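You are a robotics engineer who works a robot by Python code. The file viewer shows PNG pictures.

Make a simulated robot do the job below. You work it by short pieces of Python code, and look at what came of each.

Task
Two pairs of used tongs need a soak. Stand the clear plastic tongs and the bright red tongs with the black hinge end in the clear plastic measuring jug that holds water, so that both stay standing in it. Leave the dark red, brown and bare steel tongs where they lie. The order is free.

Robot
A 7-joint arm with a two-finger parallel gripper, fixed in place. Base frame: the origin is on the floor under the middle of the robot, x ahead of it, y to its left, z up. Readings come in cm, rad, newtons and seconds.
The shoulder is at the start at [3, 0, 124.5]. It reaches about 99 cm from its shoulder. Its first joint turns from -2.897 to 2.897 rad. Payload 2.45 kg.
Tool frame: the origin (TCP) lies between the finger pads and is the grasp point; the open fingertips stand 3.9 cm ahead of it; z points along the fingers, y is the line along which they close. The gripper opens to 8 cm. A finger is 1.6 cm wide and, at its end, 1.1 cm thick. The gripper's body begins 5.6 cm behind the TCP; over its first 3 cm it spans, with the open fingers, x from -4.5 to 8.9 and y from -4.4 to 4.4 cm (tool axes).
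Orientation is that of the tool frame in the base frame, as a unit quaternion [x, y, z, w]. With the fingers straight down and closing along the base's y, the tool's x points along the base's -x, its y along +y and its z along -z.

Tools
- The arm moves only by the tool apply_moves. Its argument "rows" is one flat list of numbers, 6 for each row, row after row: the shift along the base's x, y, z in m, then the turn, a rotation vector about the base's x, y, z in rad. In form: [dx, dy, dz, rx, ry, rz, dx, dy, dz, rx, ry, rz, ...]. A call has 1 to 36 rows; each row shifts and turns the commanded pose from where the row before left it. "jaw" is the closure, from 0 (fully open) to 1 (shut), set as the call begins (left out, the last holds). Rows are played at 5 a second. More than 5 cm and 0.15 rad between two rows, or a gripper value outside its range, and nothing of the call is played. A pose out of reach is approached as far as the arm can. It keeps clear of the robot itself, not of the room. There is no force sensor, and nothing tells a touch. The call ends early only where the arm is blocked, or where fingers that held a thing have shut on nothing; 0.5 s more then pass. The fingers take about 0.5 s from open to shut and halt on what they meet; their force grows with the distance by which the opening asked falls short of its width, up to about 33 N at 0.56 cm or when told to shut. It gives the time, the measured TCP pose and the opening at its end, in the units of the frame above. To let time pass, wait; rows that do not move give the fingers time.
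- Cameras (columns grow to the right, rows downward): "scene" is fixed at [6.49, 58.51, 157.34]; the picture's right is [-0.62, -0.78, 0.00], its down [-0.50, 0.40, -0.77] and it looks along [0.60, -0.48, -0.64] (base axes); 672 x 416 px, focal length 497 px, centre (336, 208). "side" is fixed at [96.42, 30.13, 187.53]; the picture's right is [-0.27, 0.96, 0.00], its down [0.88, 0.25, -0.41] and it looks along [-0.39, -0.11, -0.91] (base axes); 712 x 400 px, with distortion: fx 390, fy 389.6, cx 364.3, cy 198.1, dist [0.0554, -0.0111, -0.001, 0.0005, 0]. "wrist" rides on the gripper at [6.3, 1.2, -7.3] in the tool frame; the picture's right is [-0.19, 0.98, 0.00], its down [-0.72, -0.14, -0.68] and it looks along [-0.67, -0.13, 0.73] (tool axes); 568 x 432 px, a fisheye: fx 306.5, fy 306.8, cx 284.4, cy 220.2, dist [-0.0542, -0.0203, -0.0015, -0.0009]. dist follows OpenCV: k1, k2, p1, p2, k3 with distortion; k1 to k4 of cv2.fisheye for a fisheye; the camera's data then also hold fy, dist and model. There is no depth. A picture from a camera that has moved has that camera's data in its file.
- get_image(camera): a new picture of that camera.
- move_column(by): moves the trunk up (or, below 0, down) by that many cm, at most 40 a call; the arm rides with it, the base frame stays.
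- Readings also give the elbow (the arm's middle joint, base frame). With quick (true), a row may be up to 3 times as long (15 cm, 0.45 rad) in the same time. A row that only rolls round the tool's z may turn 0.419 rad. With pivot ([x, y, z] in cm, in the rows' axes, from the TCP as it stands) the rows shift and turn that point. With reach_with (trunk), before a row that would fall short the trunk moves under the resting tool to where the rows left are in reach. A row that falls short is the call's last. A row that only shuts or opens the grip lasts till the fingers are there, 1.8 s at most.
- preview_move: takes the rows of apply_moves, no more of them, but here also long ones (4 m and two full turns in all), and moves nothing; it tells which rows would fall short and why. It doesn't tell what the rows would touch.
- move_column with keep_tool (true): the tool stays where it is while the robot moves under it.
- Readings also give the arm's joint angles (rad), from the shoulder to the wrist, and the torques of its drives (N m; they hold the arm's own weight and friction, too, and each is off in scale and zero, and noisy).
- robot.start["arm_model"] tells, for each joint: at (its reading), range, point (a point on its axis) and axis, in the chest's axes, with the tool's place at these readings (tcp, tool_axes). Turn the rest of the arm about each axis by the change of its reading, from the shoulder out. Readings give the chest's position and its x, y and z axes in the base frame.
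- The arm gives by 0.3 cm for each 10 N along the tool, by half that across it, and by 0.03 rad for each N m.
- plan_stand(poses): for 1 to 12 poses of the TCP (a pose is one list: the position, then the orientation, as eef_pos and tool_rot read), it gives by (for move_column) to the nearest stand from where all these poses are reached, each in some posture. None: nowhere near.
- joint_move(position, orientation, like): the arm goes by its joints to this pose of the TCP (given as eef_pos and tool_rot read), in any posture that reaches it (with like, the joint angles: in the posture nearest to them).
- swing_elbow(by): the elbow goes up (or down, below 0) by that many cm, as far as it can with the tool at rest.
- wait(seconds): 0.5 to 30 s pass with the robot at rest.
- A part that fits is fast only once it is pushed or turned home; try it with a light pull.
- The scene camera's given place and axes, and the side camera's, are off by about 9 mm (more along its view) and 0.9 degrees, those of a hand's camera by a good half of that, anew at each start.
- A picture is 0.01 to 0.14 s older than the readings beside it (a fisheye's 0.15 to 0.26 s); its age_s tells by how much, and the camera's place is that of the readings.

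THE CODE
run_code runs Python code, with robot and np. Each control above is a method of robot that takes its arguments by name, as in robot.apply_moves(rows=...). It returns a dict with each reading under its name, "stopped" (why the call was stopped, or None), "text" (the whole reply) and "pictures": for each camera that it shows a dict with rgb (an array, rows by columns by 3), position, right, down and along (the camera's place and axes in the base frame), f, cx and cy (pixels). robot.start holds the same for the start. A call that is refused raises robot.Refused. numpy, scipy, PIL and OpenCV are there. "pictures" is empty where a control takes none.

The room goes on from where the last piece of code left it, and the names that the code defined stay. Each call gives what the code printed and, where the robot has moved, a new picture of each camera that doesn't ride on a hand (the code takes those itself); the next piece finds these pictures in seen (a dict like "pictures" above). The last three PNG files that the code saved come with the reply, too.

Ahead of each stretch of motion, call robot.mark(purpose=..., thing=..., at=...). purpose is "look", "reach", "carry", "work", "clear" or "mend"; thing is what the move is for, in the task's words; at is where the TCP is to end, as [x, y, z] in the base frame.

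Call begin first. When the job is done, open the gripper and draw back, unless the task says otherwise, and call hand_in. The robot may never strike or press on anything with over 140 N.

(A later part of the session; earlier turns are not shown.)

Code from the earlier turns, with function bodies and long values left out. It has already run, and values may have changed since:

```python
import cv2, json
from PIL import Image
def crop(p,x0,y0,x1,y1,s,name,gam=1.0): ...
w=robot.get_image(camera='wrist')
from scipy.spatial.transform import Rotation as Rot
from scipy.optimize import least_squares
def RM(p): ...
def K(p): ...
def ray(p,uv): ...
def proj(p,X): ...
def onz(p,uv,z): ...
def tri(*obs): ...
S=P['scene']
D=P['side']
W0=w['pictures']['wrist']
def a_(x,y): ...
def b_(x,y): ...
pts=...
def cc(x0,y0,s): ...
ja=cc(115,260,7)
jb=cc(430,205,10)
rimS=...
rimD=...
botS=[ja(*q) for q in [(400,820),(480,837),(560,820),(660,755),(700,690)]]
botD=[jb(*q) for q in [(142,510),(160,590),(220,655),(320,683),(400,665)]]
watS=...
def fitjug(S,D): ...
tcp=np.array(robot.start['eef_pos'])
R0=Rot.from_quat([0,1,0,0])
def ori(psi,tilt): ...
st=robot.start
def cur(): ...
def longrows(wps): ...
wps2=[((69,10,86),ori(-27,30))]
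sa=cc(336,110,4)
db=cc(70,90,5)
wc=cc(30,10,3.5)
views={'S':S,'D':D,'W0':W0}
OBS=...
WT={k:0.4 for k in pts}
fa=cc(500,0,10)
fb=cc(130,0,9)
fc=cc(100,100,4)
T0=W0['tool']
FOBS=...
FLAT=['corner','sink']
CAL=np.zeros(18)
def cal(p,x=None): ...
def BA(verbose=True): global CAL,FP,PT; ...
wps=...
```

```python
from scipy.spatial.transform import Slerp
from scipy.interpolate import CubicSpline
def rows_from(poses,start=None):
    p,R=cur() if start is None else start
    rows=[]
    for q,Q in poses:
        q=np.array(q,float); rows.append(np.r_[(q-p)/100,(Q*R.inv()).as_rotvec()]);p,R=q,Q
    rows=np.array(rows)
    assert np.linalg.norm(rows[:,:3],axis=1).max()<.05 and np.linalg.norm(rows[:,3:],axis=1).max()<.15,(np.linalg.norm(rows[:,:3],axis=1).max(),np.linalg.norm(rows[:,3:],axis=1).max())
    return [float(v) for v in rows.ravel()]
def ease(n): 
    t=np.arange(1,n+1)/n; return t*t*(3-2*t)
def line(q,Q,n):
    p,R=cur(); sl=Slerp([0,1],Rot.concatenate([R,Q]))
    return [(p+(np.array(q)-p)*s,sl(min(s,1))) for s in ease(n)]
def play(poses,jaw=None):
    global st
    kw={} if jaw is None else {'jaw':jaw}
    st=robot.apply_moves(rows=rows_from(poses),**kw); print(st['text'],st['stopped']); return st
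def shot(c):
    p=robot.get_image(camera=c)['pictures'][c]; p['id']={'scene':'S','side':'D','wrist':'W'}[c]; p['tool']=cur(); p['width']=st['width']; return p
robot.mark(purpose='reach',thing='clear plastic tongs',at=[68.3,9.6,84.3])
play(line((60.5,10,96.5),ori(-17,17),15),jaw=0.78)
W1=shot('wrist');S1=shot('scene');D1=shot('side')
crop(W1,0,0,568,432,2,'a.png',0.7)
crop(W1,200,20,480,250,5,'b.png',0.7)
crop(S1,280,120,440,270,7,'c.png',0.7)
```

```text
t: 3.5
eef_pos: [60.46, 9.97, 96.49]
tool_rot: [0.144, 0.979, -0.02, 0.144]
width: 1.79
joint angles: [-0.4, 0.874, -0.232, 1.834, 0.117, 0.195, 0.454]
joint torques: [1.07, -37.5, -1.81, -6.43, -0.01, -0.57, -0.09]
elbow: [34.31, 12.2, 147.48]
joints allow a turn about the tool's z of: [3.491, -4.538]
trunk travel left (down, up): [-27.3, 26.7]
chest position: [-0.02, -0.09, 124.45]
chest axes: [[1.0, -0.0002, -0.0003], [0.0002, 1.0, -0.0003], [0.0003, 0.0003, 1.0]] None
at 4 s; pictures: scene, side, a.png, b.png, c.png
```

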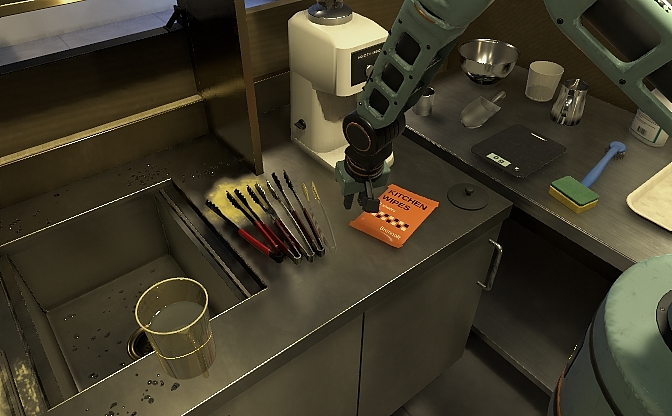

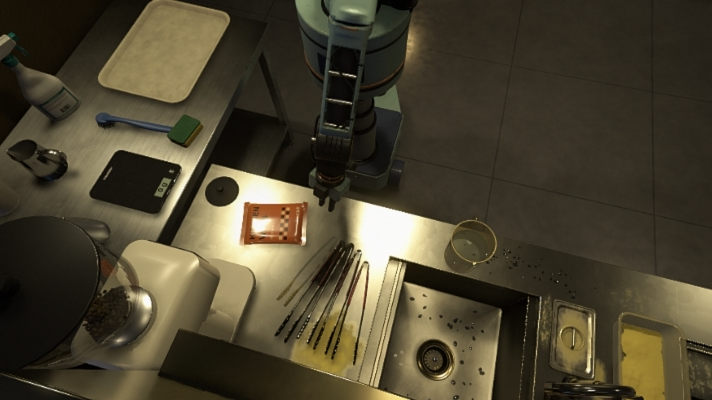

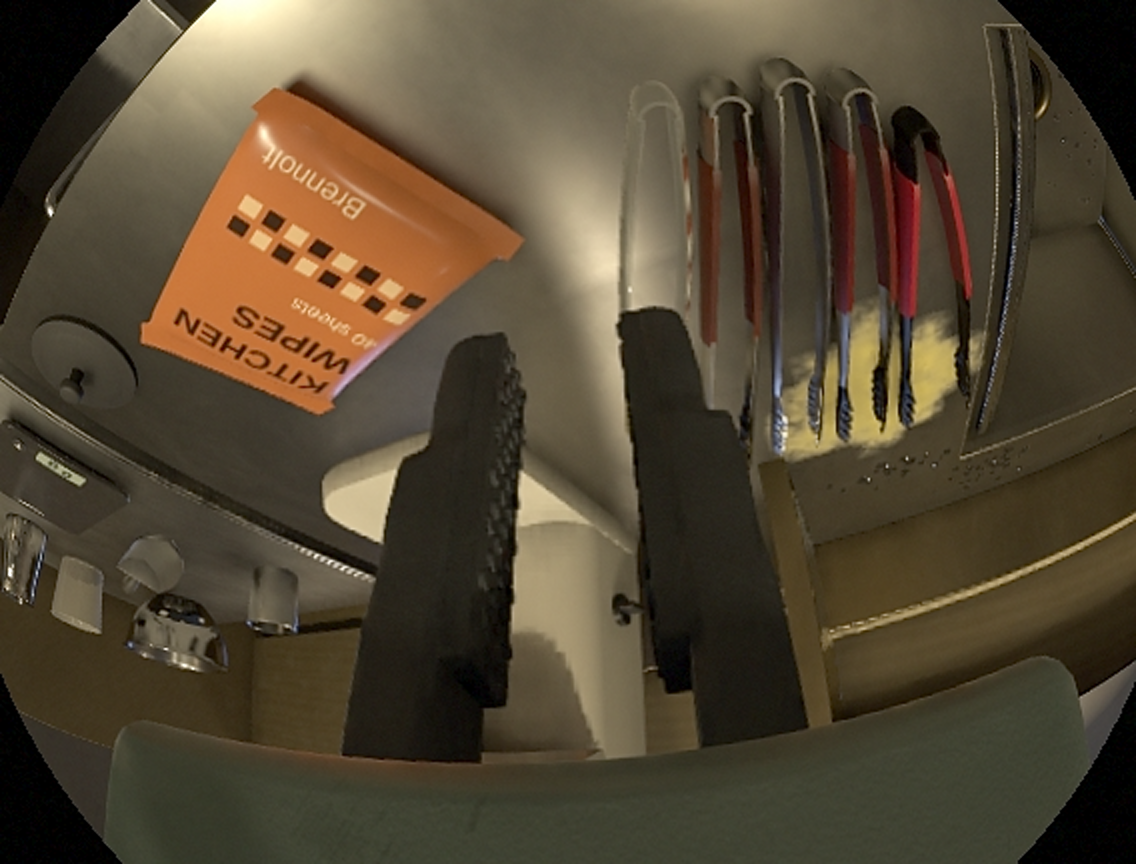

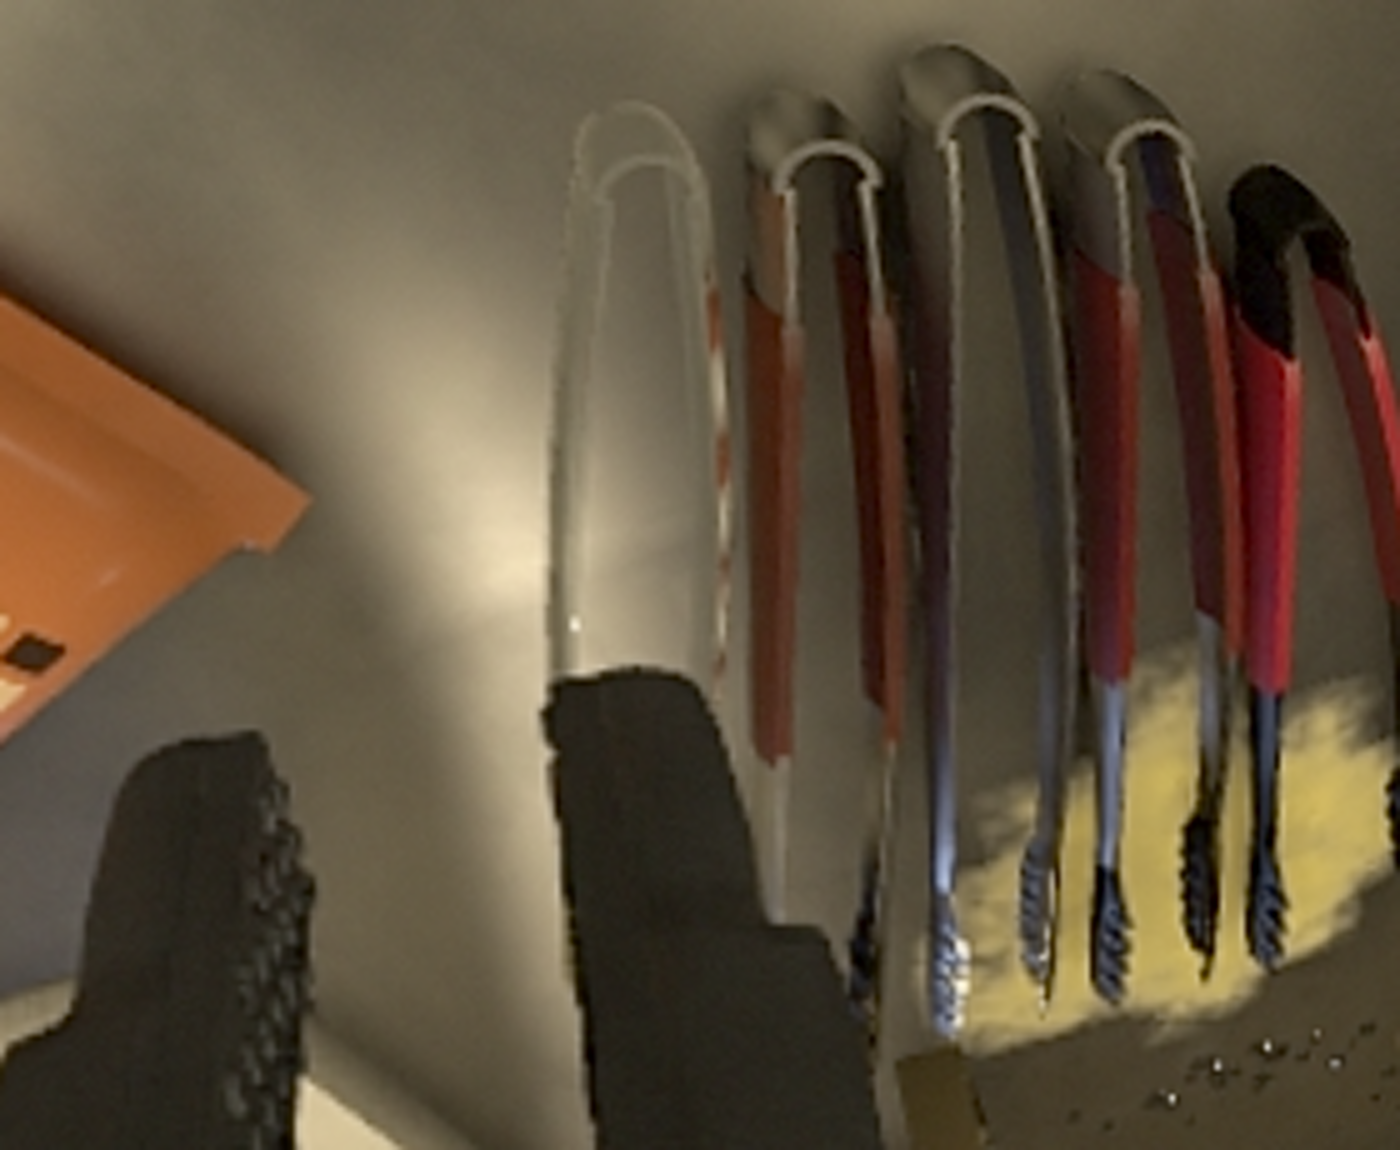

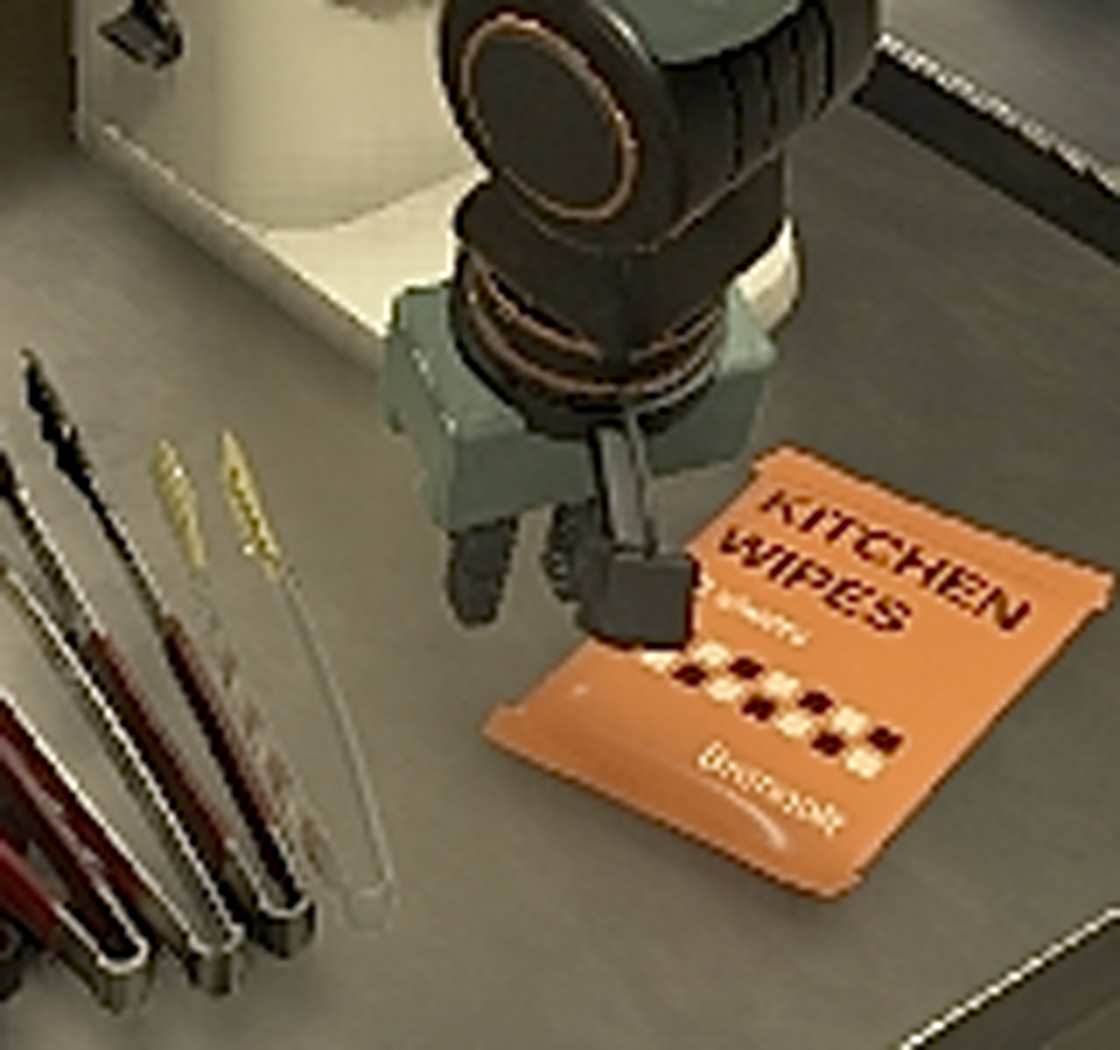

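```python
def mosaic(items,name,cols=2):
    ims=[]
    for p,x0,y0,wd,h,s,g in items:
        a=p['rgb'][y0:y0+h,x0:x0+wd].astype(np.float32);a=255*(a/255)**g
        ims.append(np.clip(cv2.resize(a,None,fx=s,fy=s,interpolation=cv2.INTER_CUBIC),0,255).astype(np.uint8))
    rows=[np.hstack(ims[i:i+cols]) for i in range(0,len(ims),cols)]
    Image.fromarray(np.vstack(rows)).save(name)
crop(W1,0,30,280,260,5,'a.png',0.7)
crop(W1,420,0,568,250,5,'b.png',0.7)
crop(D1,290,180,400,310,9,'c.png',0.8)
```

```text
at 4 s; pictures: a.png, b.png, c.png
```

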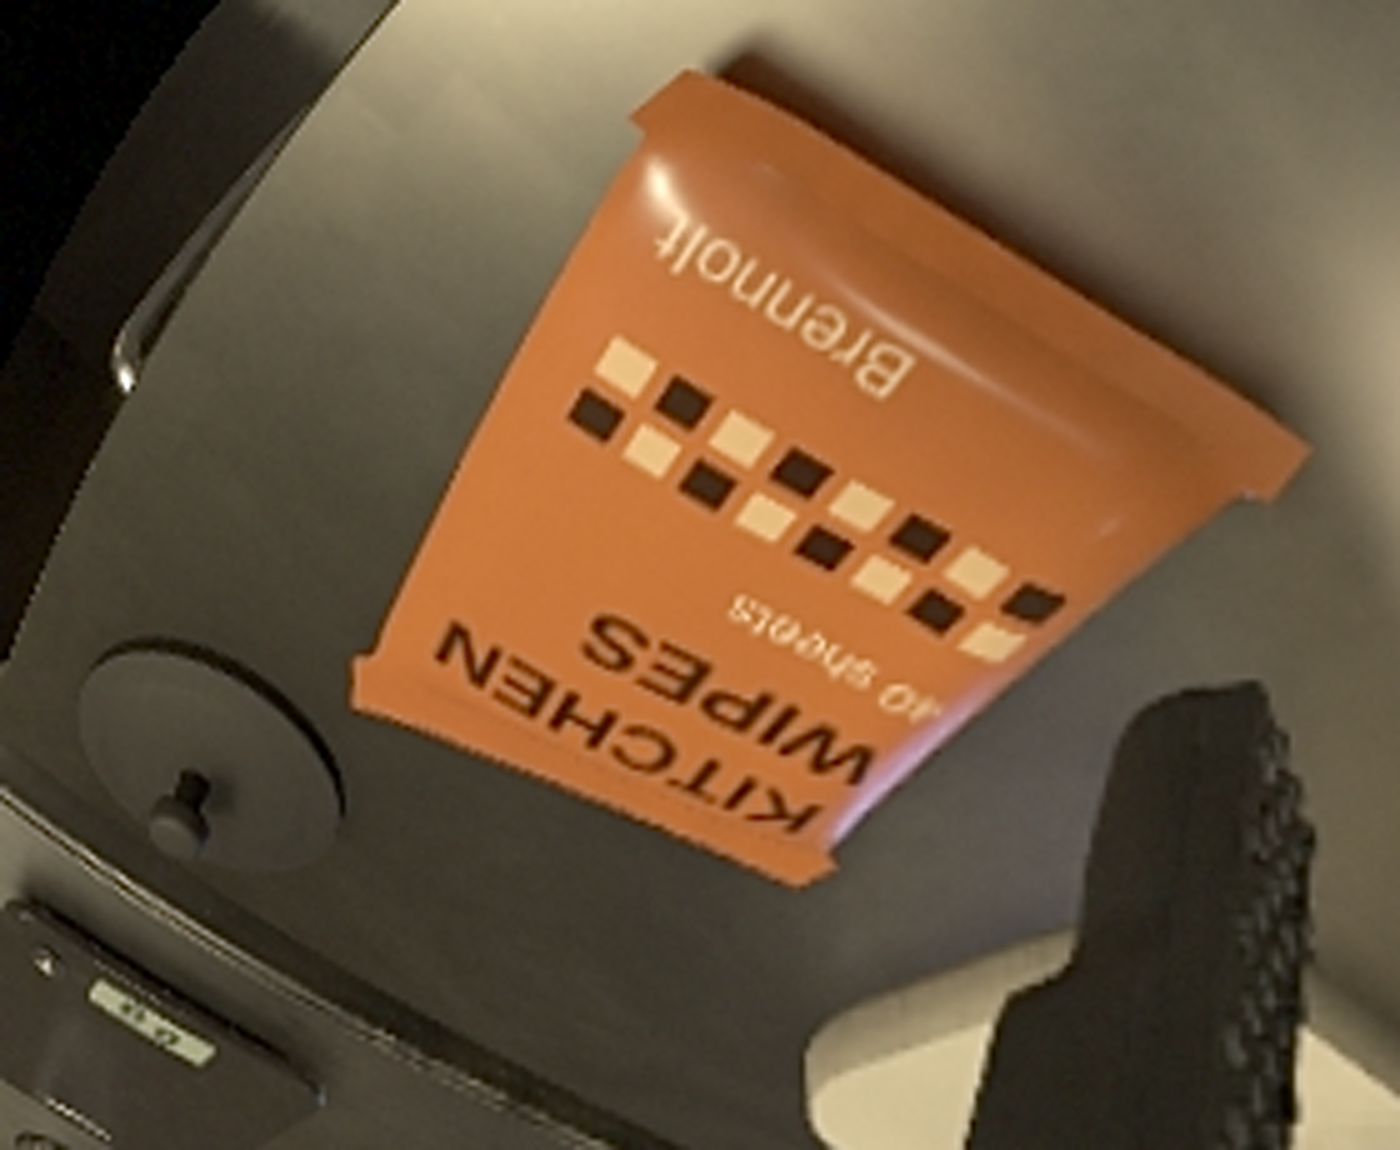

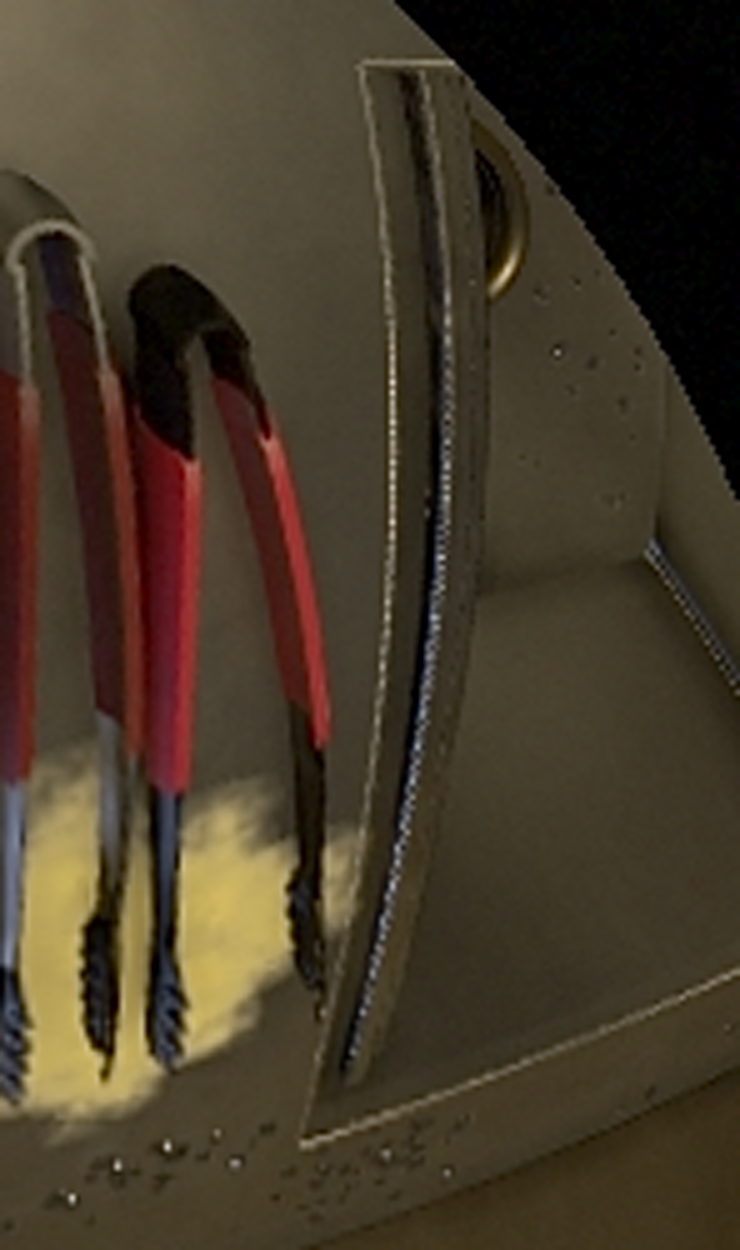

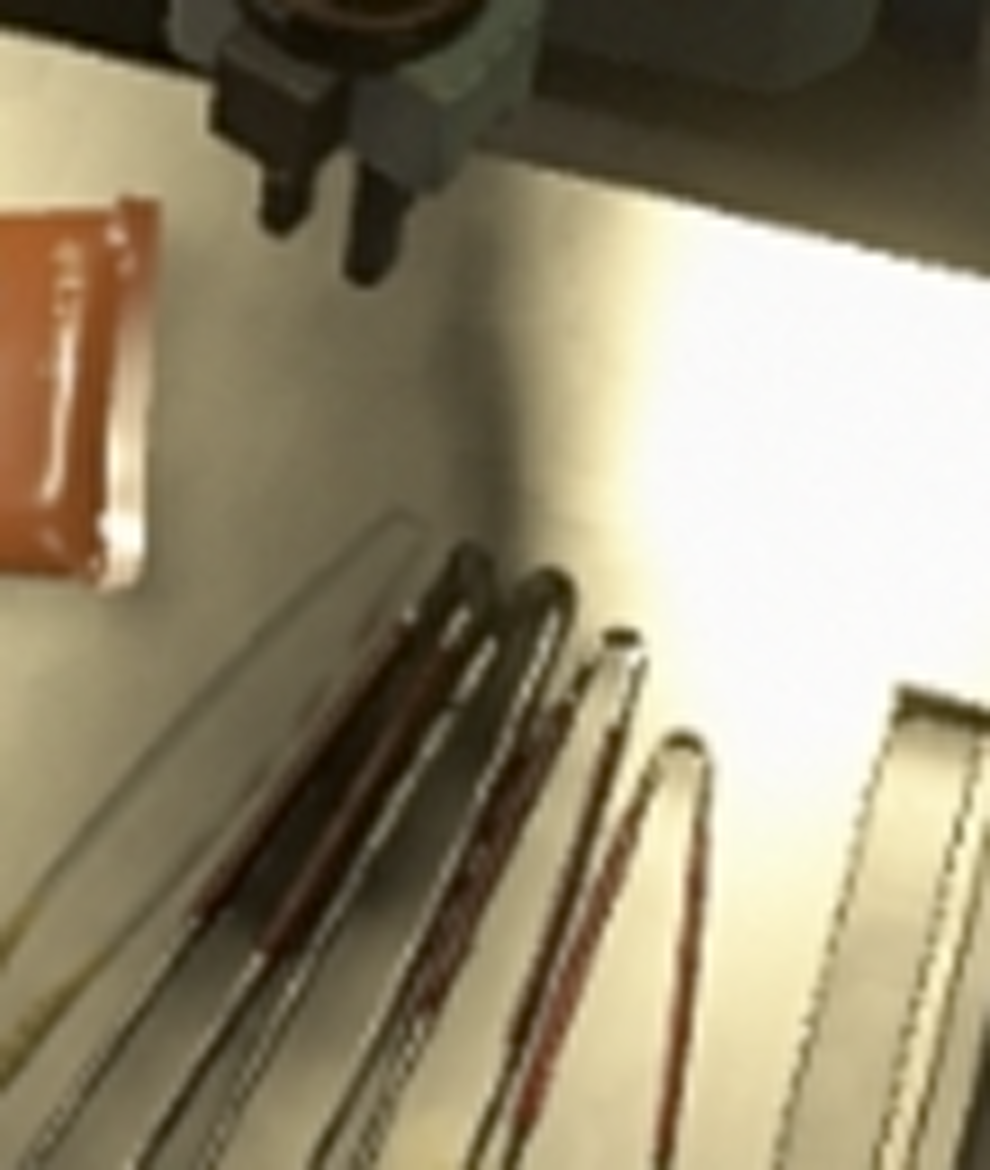

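```python
crop(W1,190,140,380,370,5,'a.png',0.45)
crop(W0,300,55,520,230,6,'b.png',0.7)
crop(S,160,170,340,295,8,'c.png',0.6)
```

```text
at 4 s; pictures: a.png, b.png, c.png
```

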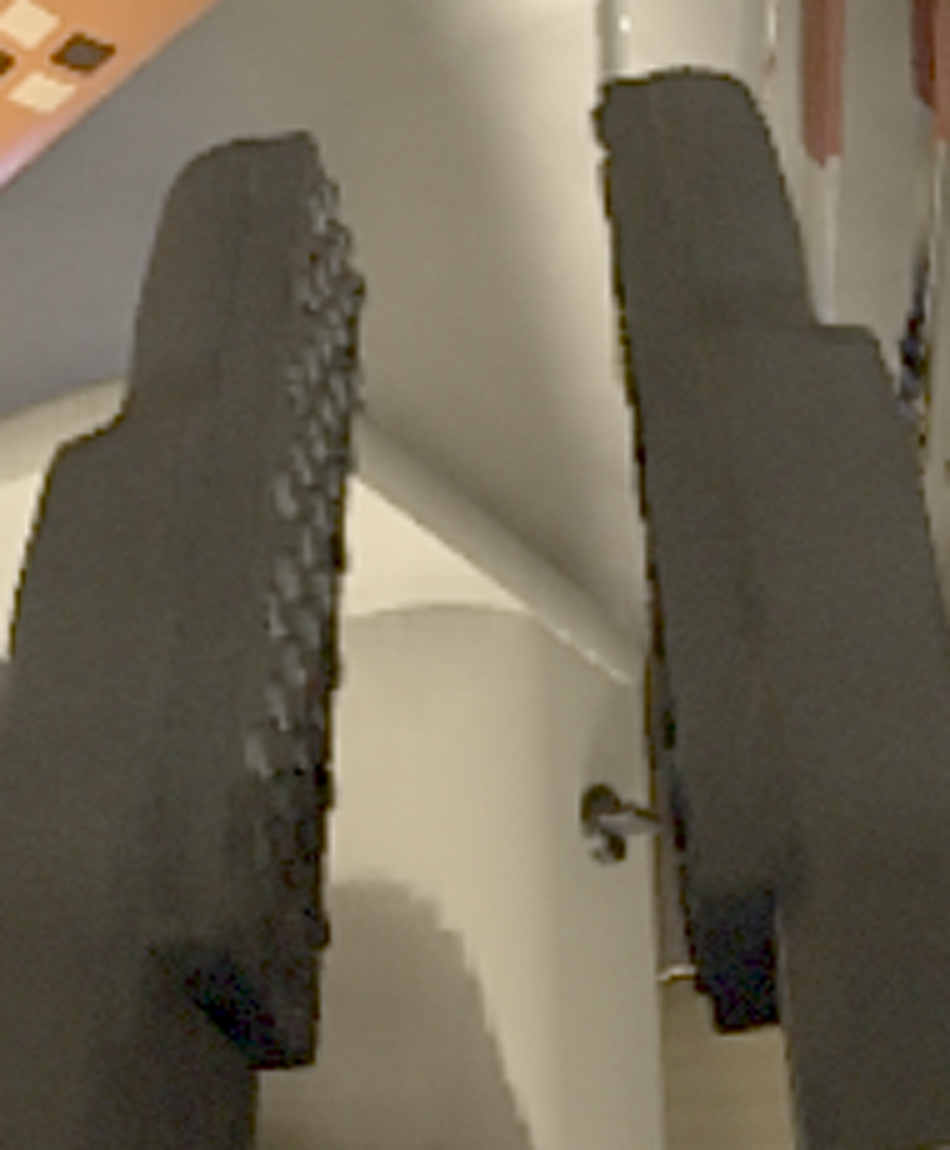

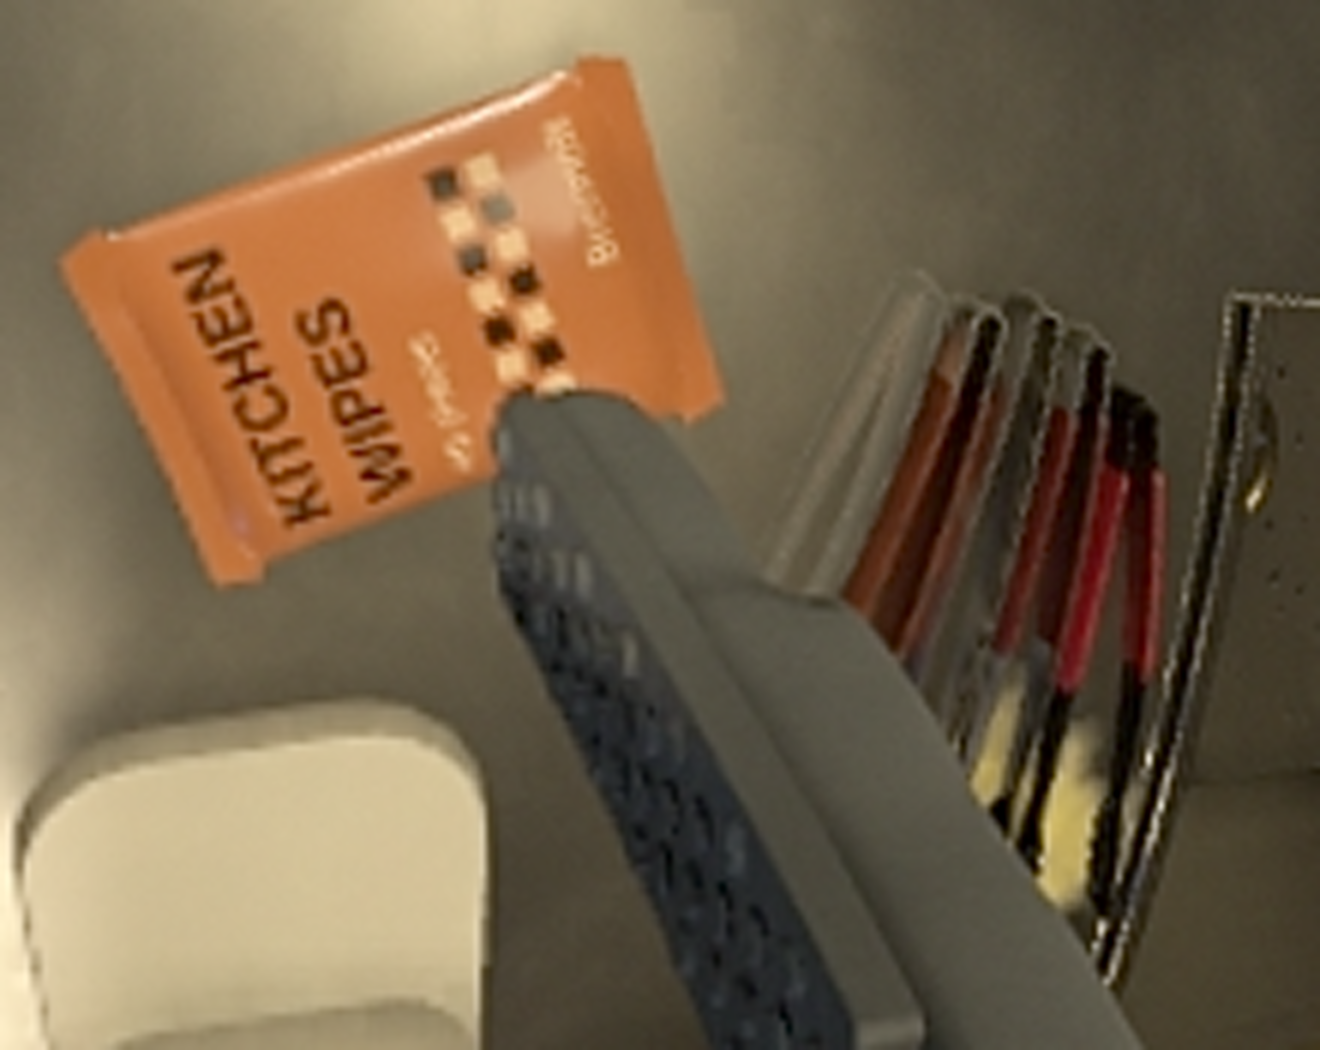

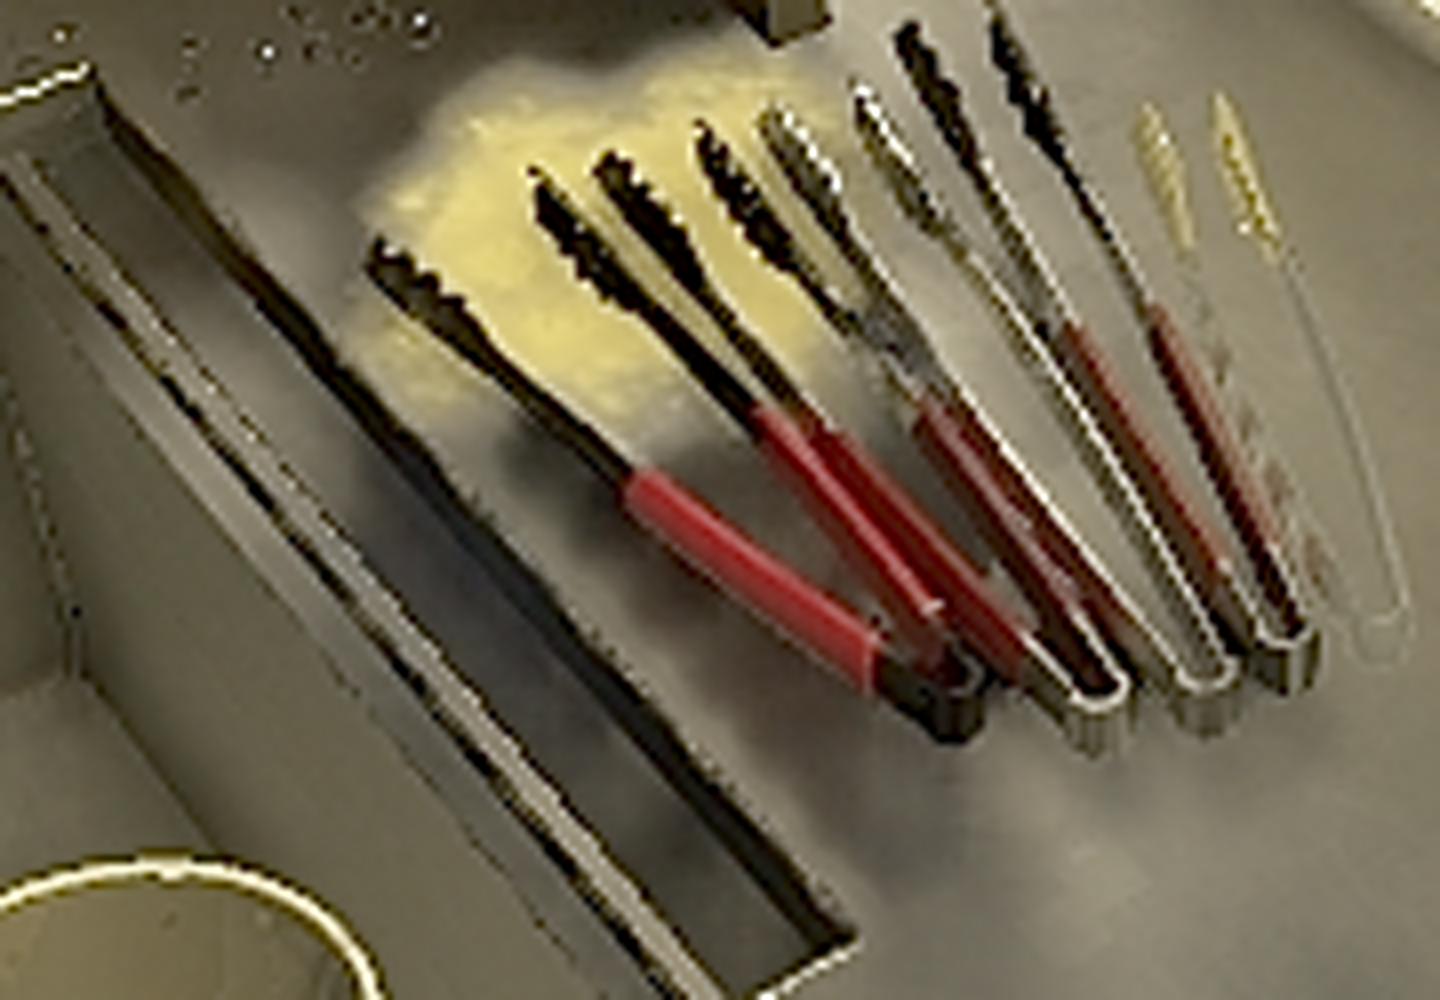

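```python
views['W1']=W1
A=cc(0,30,5);B=cc(420,0,5);C=cc(200,20,5);E=cc(300,55,6);F=cc(160,170,8);G=cc(280,120,7);H=cc(290,180,9);I=cc(190,140,5)
for n,uv in {'knob':A(179,830),'btn':A(46,964),'lcd1':A(218,1047),'lcd2':A(205,1068),'lcd3':A(87,1000),'lcd4':A(98,977),'logo':A(78,1119),
 'wp1':A(1313,450),'wp2':A(688,68),'wp3':A(352,712),'wp4':A(800,889),'sink':B(361,65),'brown hinge':C(832,147),'steel hinge':C(988,101),'dark hinge':C(1148,127),'clear hinge':C(652,161)}.items(): OBS[n]['W1']=uv
OBS['sink']['S']=F(860,940);OBS['sink']['W0']=E(1230,297);OBS['sink']['D']=H(897,683)
OBS['brown hinge']['S']=F(1293,644);OBS['steel hinge']['S']=F(1212,690);OBS['dark hinge']['S']=F(1108,707);OBS['clear hinge']['S']=F(1386,628)
OBS['brown hinge']['D']=H(478,545);OBS['steel hinge']['D']=H(555,570)
OBS['sink2']={'S':F(92,66),'W1':B(302,1145),'W0':E(1068,1030)}; del OBS['sink2']['W0']; FLAT.append('sink2')
OBS['k1']={'W1':A(596,415),'W0':E(442,185),'S':G(886,741)}
OBS['k2']={'W1':A(803,472),'W0':E(524,281),'S':G(815,704)}
OBS['k3']={'W1':A(824,548),'W0':E(499,332),'S':G(760,709)}
OBS['k4']={'W1':A(919,538),'W0':E(548,351),'S':G(746,668)}
OBS['k5']={'W1':A(1034,603),'D':db(1075,740)}
OBS['drop1']={'S':F(267,51),'W1':B(236,1162)}
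del OBS['drop1']
T1=W1['tool']
FOBS+=[('W1',T1,1,-1,'tip',1.79,I(314,130)),('W1',T1,1,1,'tip',1.79,I(603,80)),('W1',T1,-1,-1,'base',1.79,I(315,1066)),('W1',T1,-1,1,'base',1.79,I(718,1033)),
 ('D',T1,-1,1,'tip',1.79,H(343,280)),('D',T1,-1,-1,'tip',1.79,H(288,243)),('S',T1,1,1,'tip',1.79,G(493,622))]
BA()
JUG=fitjug(cal(S),cal(D))
def ortho(p,z,x0,x1,y0,y1,s,name=None,g=0.7):
    # picture: up = +x, left = +y
    xs=x1-(np.arange(int((x1-x0)*s))+.5)/s; ys=y1-(np.arange(int((y1-y0)*s))+.5)/s
    X,Y=np.meshgrid(xs,ys,indexing='ij'); uv=proj(cal(p),np.c_[X.ravel(),Y.ravel(),np.full(X.size,z)]).astype(np.float32)
    a=cv2.remap(p['rgb'],uv[:,0].reshape(X.shape),uv[:,1].reshape(X.shape),cv2.INTER_CUBIC)
    a=(255*(a/255.)**g).astype(np.uint8).copy()
    for x in range(int(np.ceil(x0)),int(x1)+1):
        cv2.putText(a,str(x),(2,int((x1-x)*s)+4),0,.4,(0,255,255),1)
        for y in range(int(np.ceil(y0)),int(y1)+1): cv2.circle(a,(int((y1-y)*s),int((x1-x)*s)),1,(0,255,255),-1)
    for y in range(int(np.ceil(y0)),int(y1)+1): cv2.putText(a,str(y),(int((y1-y)*s)-7,12),0,.4,(0,255,255),1)
    if name: Image.fromarray(a).save(name)
    return a
zt=PT['clear hinge'][2]
ortho(W1,zt,62,88,1,29,45,'a.png');ortho(D,zt,62,97,1,29,32,'b.png',1);
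```

```text
knob [ 59.338 -25.125  81.939] {'S': [0.4, -0.4], 'D': [0.3, 0.1], 'W0': [0.1, 0.5], 'W1': [-0.1, -0.4]}
corner [ 51.201 -32.084  79.499] {'S': [0.3, -0.4], 'D': [0.5, -0.1], 'W0': [0.0, 0.2]}
btn [ 57.708 -41.551  81.67 ] {'S': [0.2, 0.4], 'D': [-0.4, -0.1], 'W0': [0.4, 0.3], 'W1': [-0.3, -0.0]}
lcd1 [ 66.486 -40.443  81.254] {'S': [0.2, 0.0], 'D': [-0.4, 0.1], 'W0': [0.2, -0.6], 'W1': [0.3, 0.3]}
lcd2 [ 66.536 -42.951  81.362] {'S': [0.4, 0.0], 'D': [-0.2, 0.2], 'W0': [0.5, 0.4], 'W1': [-0.4, -0.2]}
lcd3 [ 60.224 -42.833  81.502] {'S': [0.3, 0.1], 'D': [0.2, 0.1], 'W0': [0.1, 0.7], 'W1': [-0.3, -0.2]}
lcd4 [ 60.191 -40.405  81.353] {'S': [-0.1, -0.2], 'D': [0.1, 0.3], 'W0': [-0.1, -0.2], 'W1': [-0.1, 0.0]}
logo [ 63.347 -59.251  81.421] {'S': [-0.2, -0.4], 'D': [-0.3, 0.1], 'W0': [0.2, -0.1], 'W1': [-0.6, -0.3]}
sponge [ 43.138 -43.873  82.58 ] {'S': [-0.3, 0.4], 'D': [0.1, -0.7], 'W0': [-0.1, 0.3]}
brush [ 46.483 -69.608  82.807] {'S': [-0.0, 0.4], 'D': [0.5, -0.1], 'W0': [-0.4, 0.7]}
wp1 [69.014  4.664 80.386] {'S': [0.0, 0.3], 'D': [-0.3, -0.4], 'W0': [0.0, 0.6], 'W1': [0.1, -0.1]}
wp2 [56.38   1.188 80.714] {'S': [-0.6, -0.1], 'D': [-0.2, 0.3], 'W0': [0.1, -0.6], 'W1': [-0.1, 0.1]}
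wp3 [ 61.368 -16.834  80.983] {'S': [0.1, -0.5], 'D': [-0.4, -0.3], 'W0': [0.3, 0.3], 'W1': [-0.0, -0.5]}
wp4 [ 73.924 -13.41   80.502] {'S': [0.9, 0.1], 'D': [-0.3, 0.7], 'W0': [0.7, 0.1], 'W1': [-0.1, -0.1]}
sink [65.454 28.754 79.531] {'S': [0.4, 0.2], 'D': [0.2, 0.1], 'W0': [0.4, -0.2], 'W1': [-0.1, 0.3]}
red hinge top [69.417 23.003 81.589] {'S': [0.5, -0.2], 'D': [0.6, 0.4]}
red tipL [95.273 26.727 81.405] {'S': [-0.1, 0.0], 'D': [-0.1, -0.1]}
red tipR [95.536 21.118 81.233] {'S': [0.1, -0.0], 'D': [0.1, 0.1]}
clear hinge [64.661 12.623 81.478] {'S': [0.1, -0.8], 'D': [0.7, 0.6], 'W1': [-0.1, -0.2]}
clear tipL [86.49   5.049 81.648] {'S': [-0.5, 0.2], 'D': [-0.4, -0.4]}
clear tipR [85.563  2.727 81.694] {'S': [0.2, -0.1], 'D': [0.2, 0.1]}
brown hinge [65.301 15.148 81.777] {'S': [0.4, -0.2], 'D': [0.7, 0.4], 'W1': [-0.0, 0.0]}
steel hinge [65.401 17.712 81.608] {'S': [0.5, -0.2], 'D': [0.8, 0.5], 'W1': [-0.0, 0.0]}
dark hinge [66.671 20.245 81.502] {'S': [0.1, 0.0], 'D': [0.3, 0.0], 'W1': [-0.1, 0.1]}
brown tipR [94.074  5.47  81.416] {'S': [0.1, -0.0], 'D': [0.1, 0.1]}
brown tipL [94.936  8.327 81.323] {'S': [0.0, -0.0], 'D': [0.0, 0.0]}
sink2 [111.32   28.809  79.623] {'S': [-0.3, 0.3], 'W1': [-0.5, -0.1]}
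k1 [60.301 -5.001 80.876] {'W1': [0.2, 0.1], 'W0': [0.0, -0.3], 'S': [0.2, -0.1]}
k2 [63.695 -2.667 81.19 ] {'W1': [-0.4, 0.2], 'W0': [-0.1, -0.1], 'S': [-7.4, 0.6]}
k3 [65.299 -3.614 81.195] {'W1': [-0.1, -0.2], 'W0': [-0.3, -0.6], 'S': [-1.3, -5.6]}
k4 [66.18  -1.977 81.286] {'W1': [-0.4, 0.3], 'W0': [-0.1, -0.1], 'S': [-7.2, 0.9]}
k5 [68.757 -1.257 81.294] {'W1': [-0.1, 0.0], 'D': [0.2, 0.2]}
W0 1 1 base [ 1.6 -0.3]
W0 -1 1 base [ 0.5 -0.2]
W0 1 1 tip [ 0.1 -1.1]
W0 -1 1 tip [1.7 0.8]
W0 1 -1 base [2.4 0.9]
W0 -1 -1 base [3.1 0.4]
W0 1 -1 tip [ 1.9 -0.9]
W0 -1 -1 tip [1.5 0. ]
S -1 -1 tip [0.6 0. ]
S 1 -1 tip [-0.6 -0. ]
S -1 -1 base [0.3 0.1]
S 1 -1 base [-1.   0.3]
S 1 1 tip [ 0.6 -0.3]
D -1 1 tip [-0.7 -0.1]
D -1 -1 tip [0.5 0.1]
D 1 -1 tip [0.5 0.3]
W1 1 -1 tip [-1.1 -0.7]
W1 1 1 tip [-6.3  0.3]
W1 -1 -1 base [-1.2 -0.4]
W1 -1 1 base [-7.7  0.3]
D -1 1 tip [-0.5 -1.7]
D -1 -1 tip [-0.1 -1. ]
S 1 1 tip [ 2.7 -0.1]
[[ 0.487  0.494 -0.366 -0.016 -0.    -0.001]
 [-0.276 -0.899 -0.061 -0.008  0.002  0.006]
 [-0.057 -0.3    0.622 -0.007  0.007  0.002]] [ 0.713 -1.979 -1.761 79.55 ] [0.277 0.278 0.136 0.003 0.003 0.002 0.258 0.355 0.198 0.003 0.003 0.002 0.024 0.032 0.05  0.002 0.002 0.002 0.014 0.039 0.025 0.125]
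rim [60.376 48.068 94.481  5.457] 0.049547693950776885
bot [60.597 48.075 79.872  4.623] 0.05340889494784429
water [88.264  5.573] 0.1288909779535758
at 4 s; pictures: a.png, b.png
```

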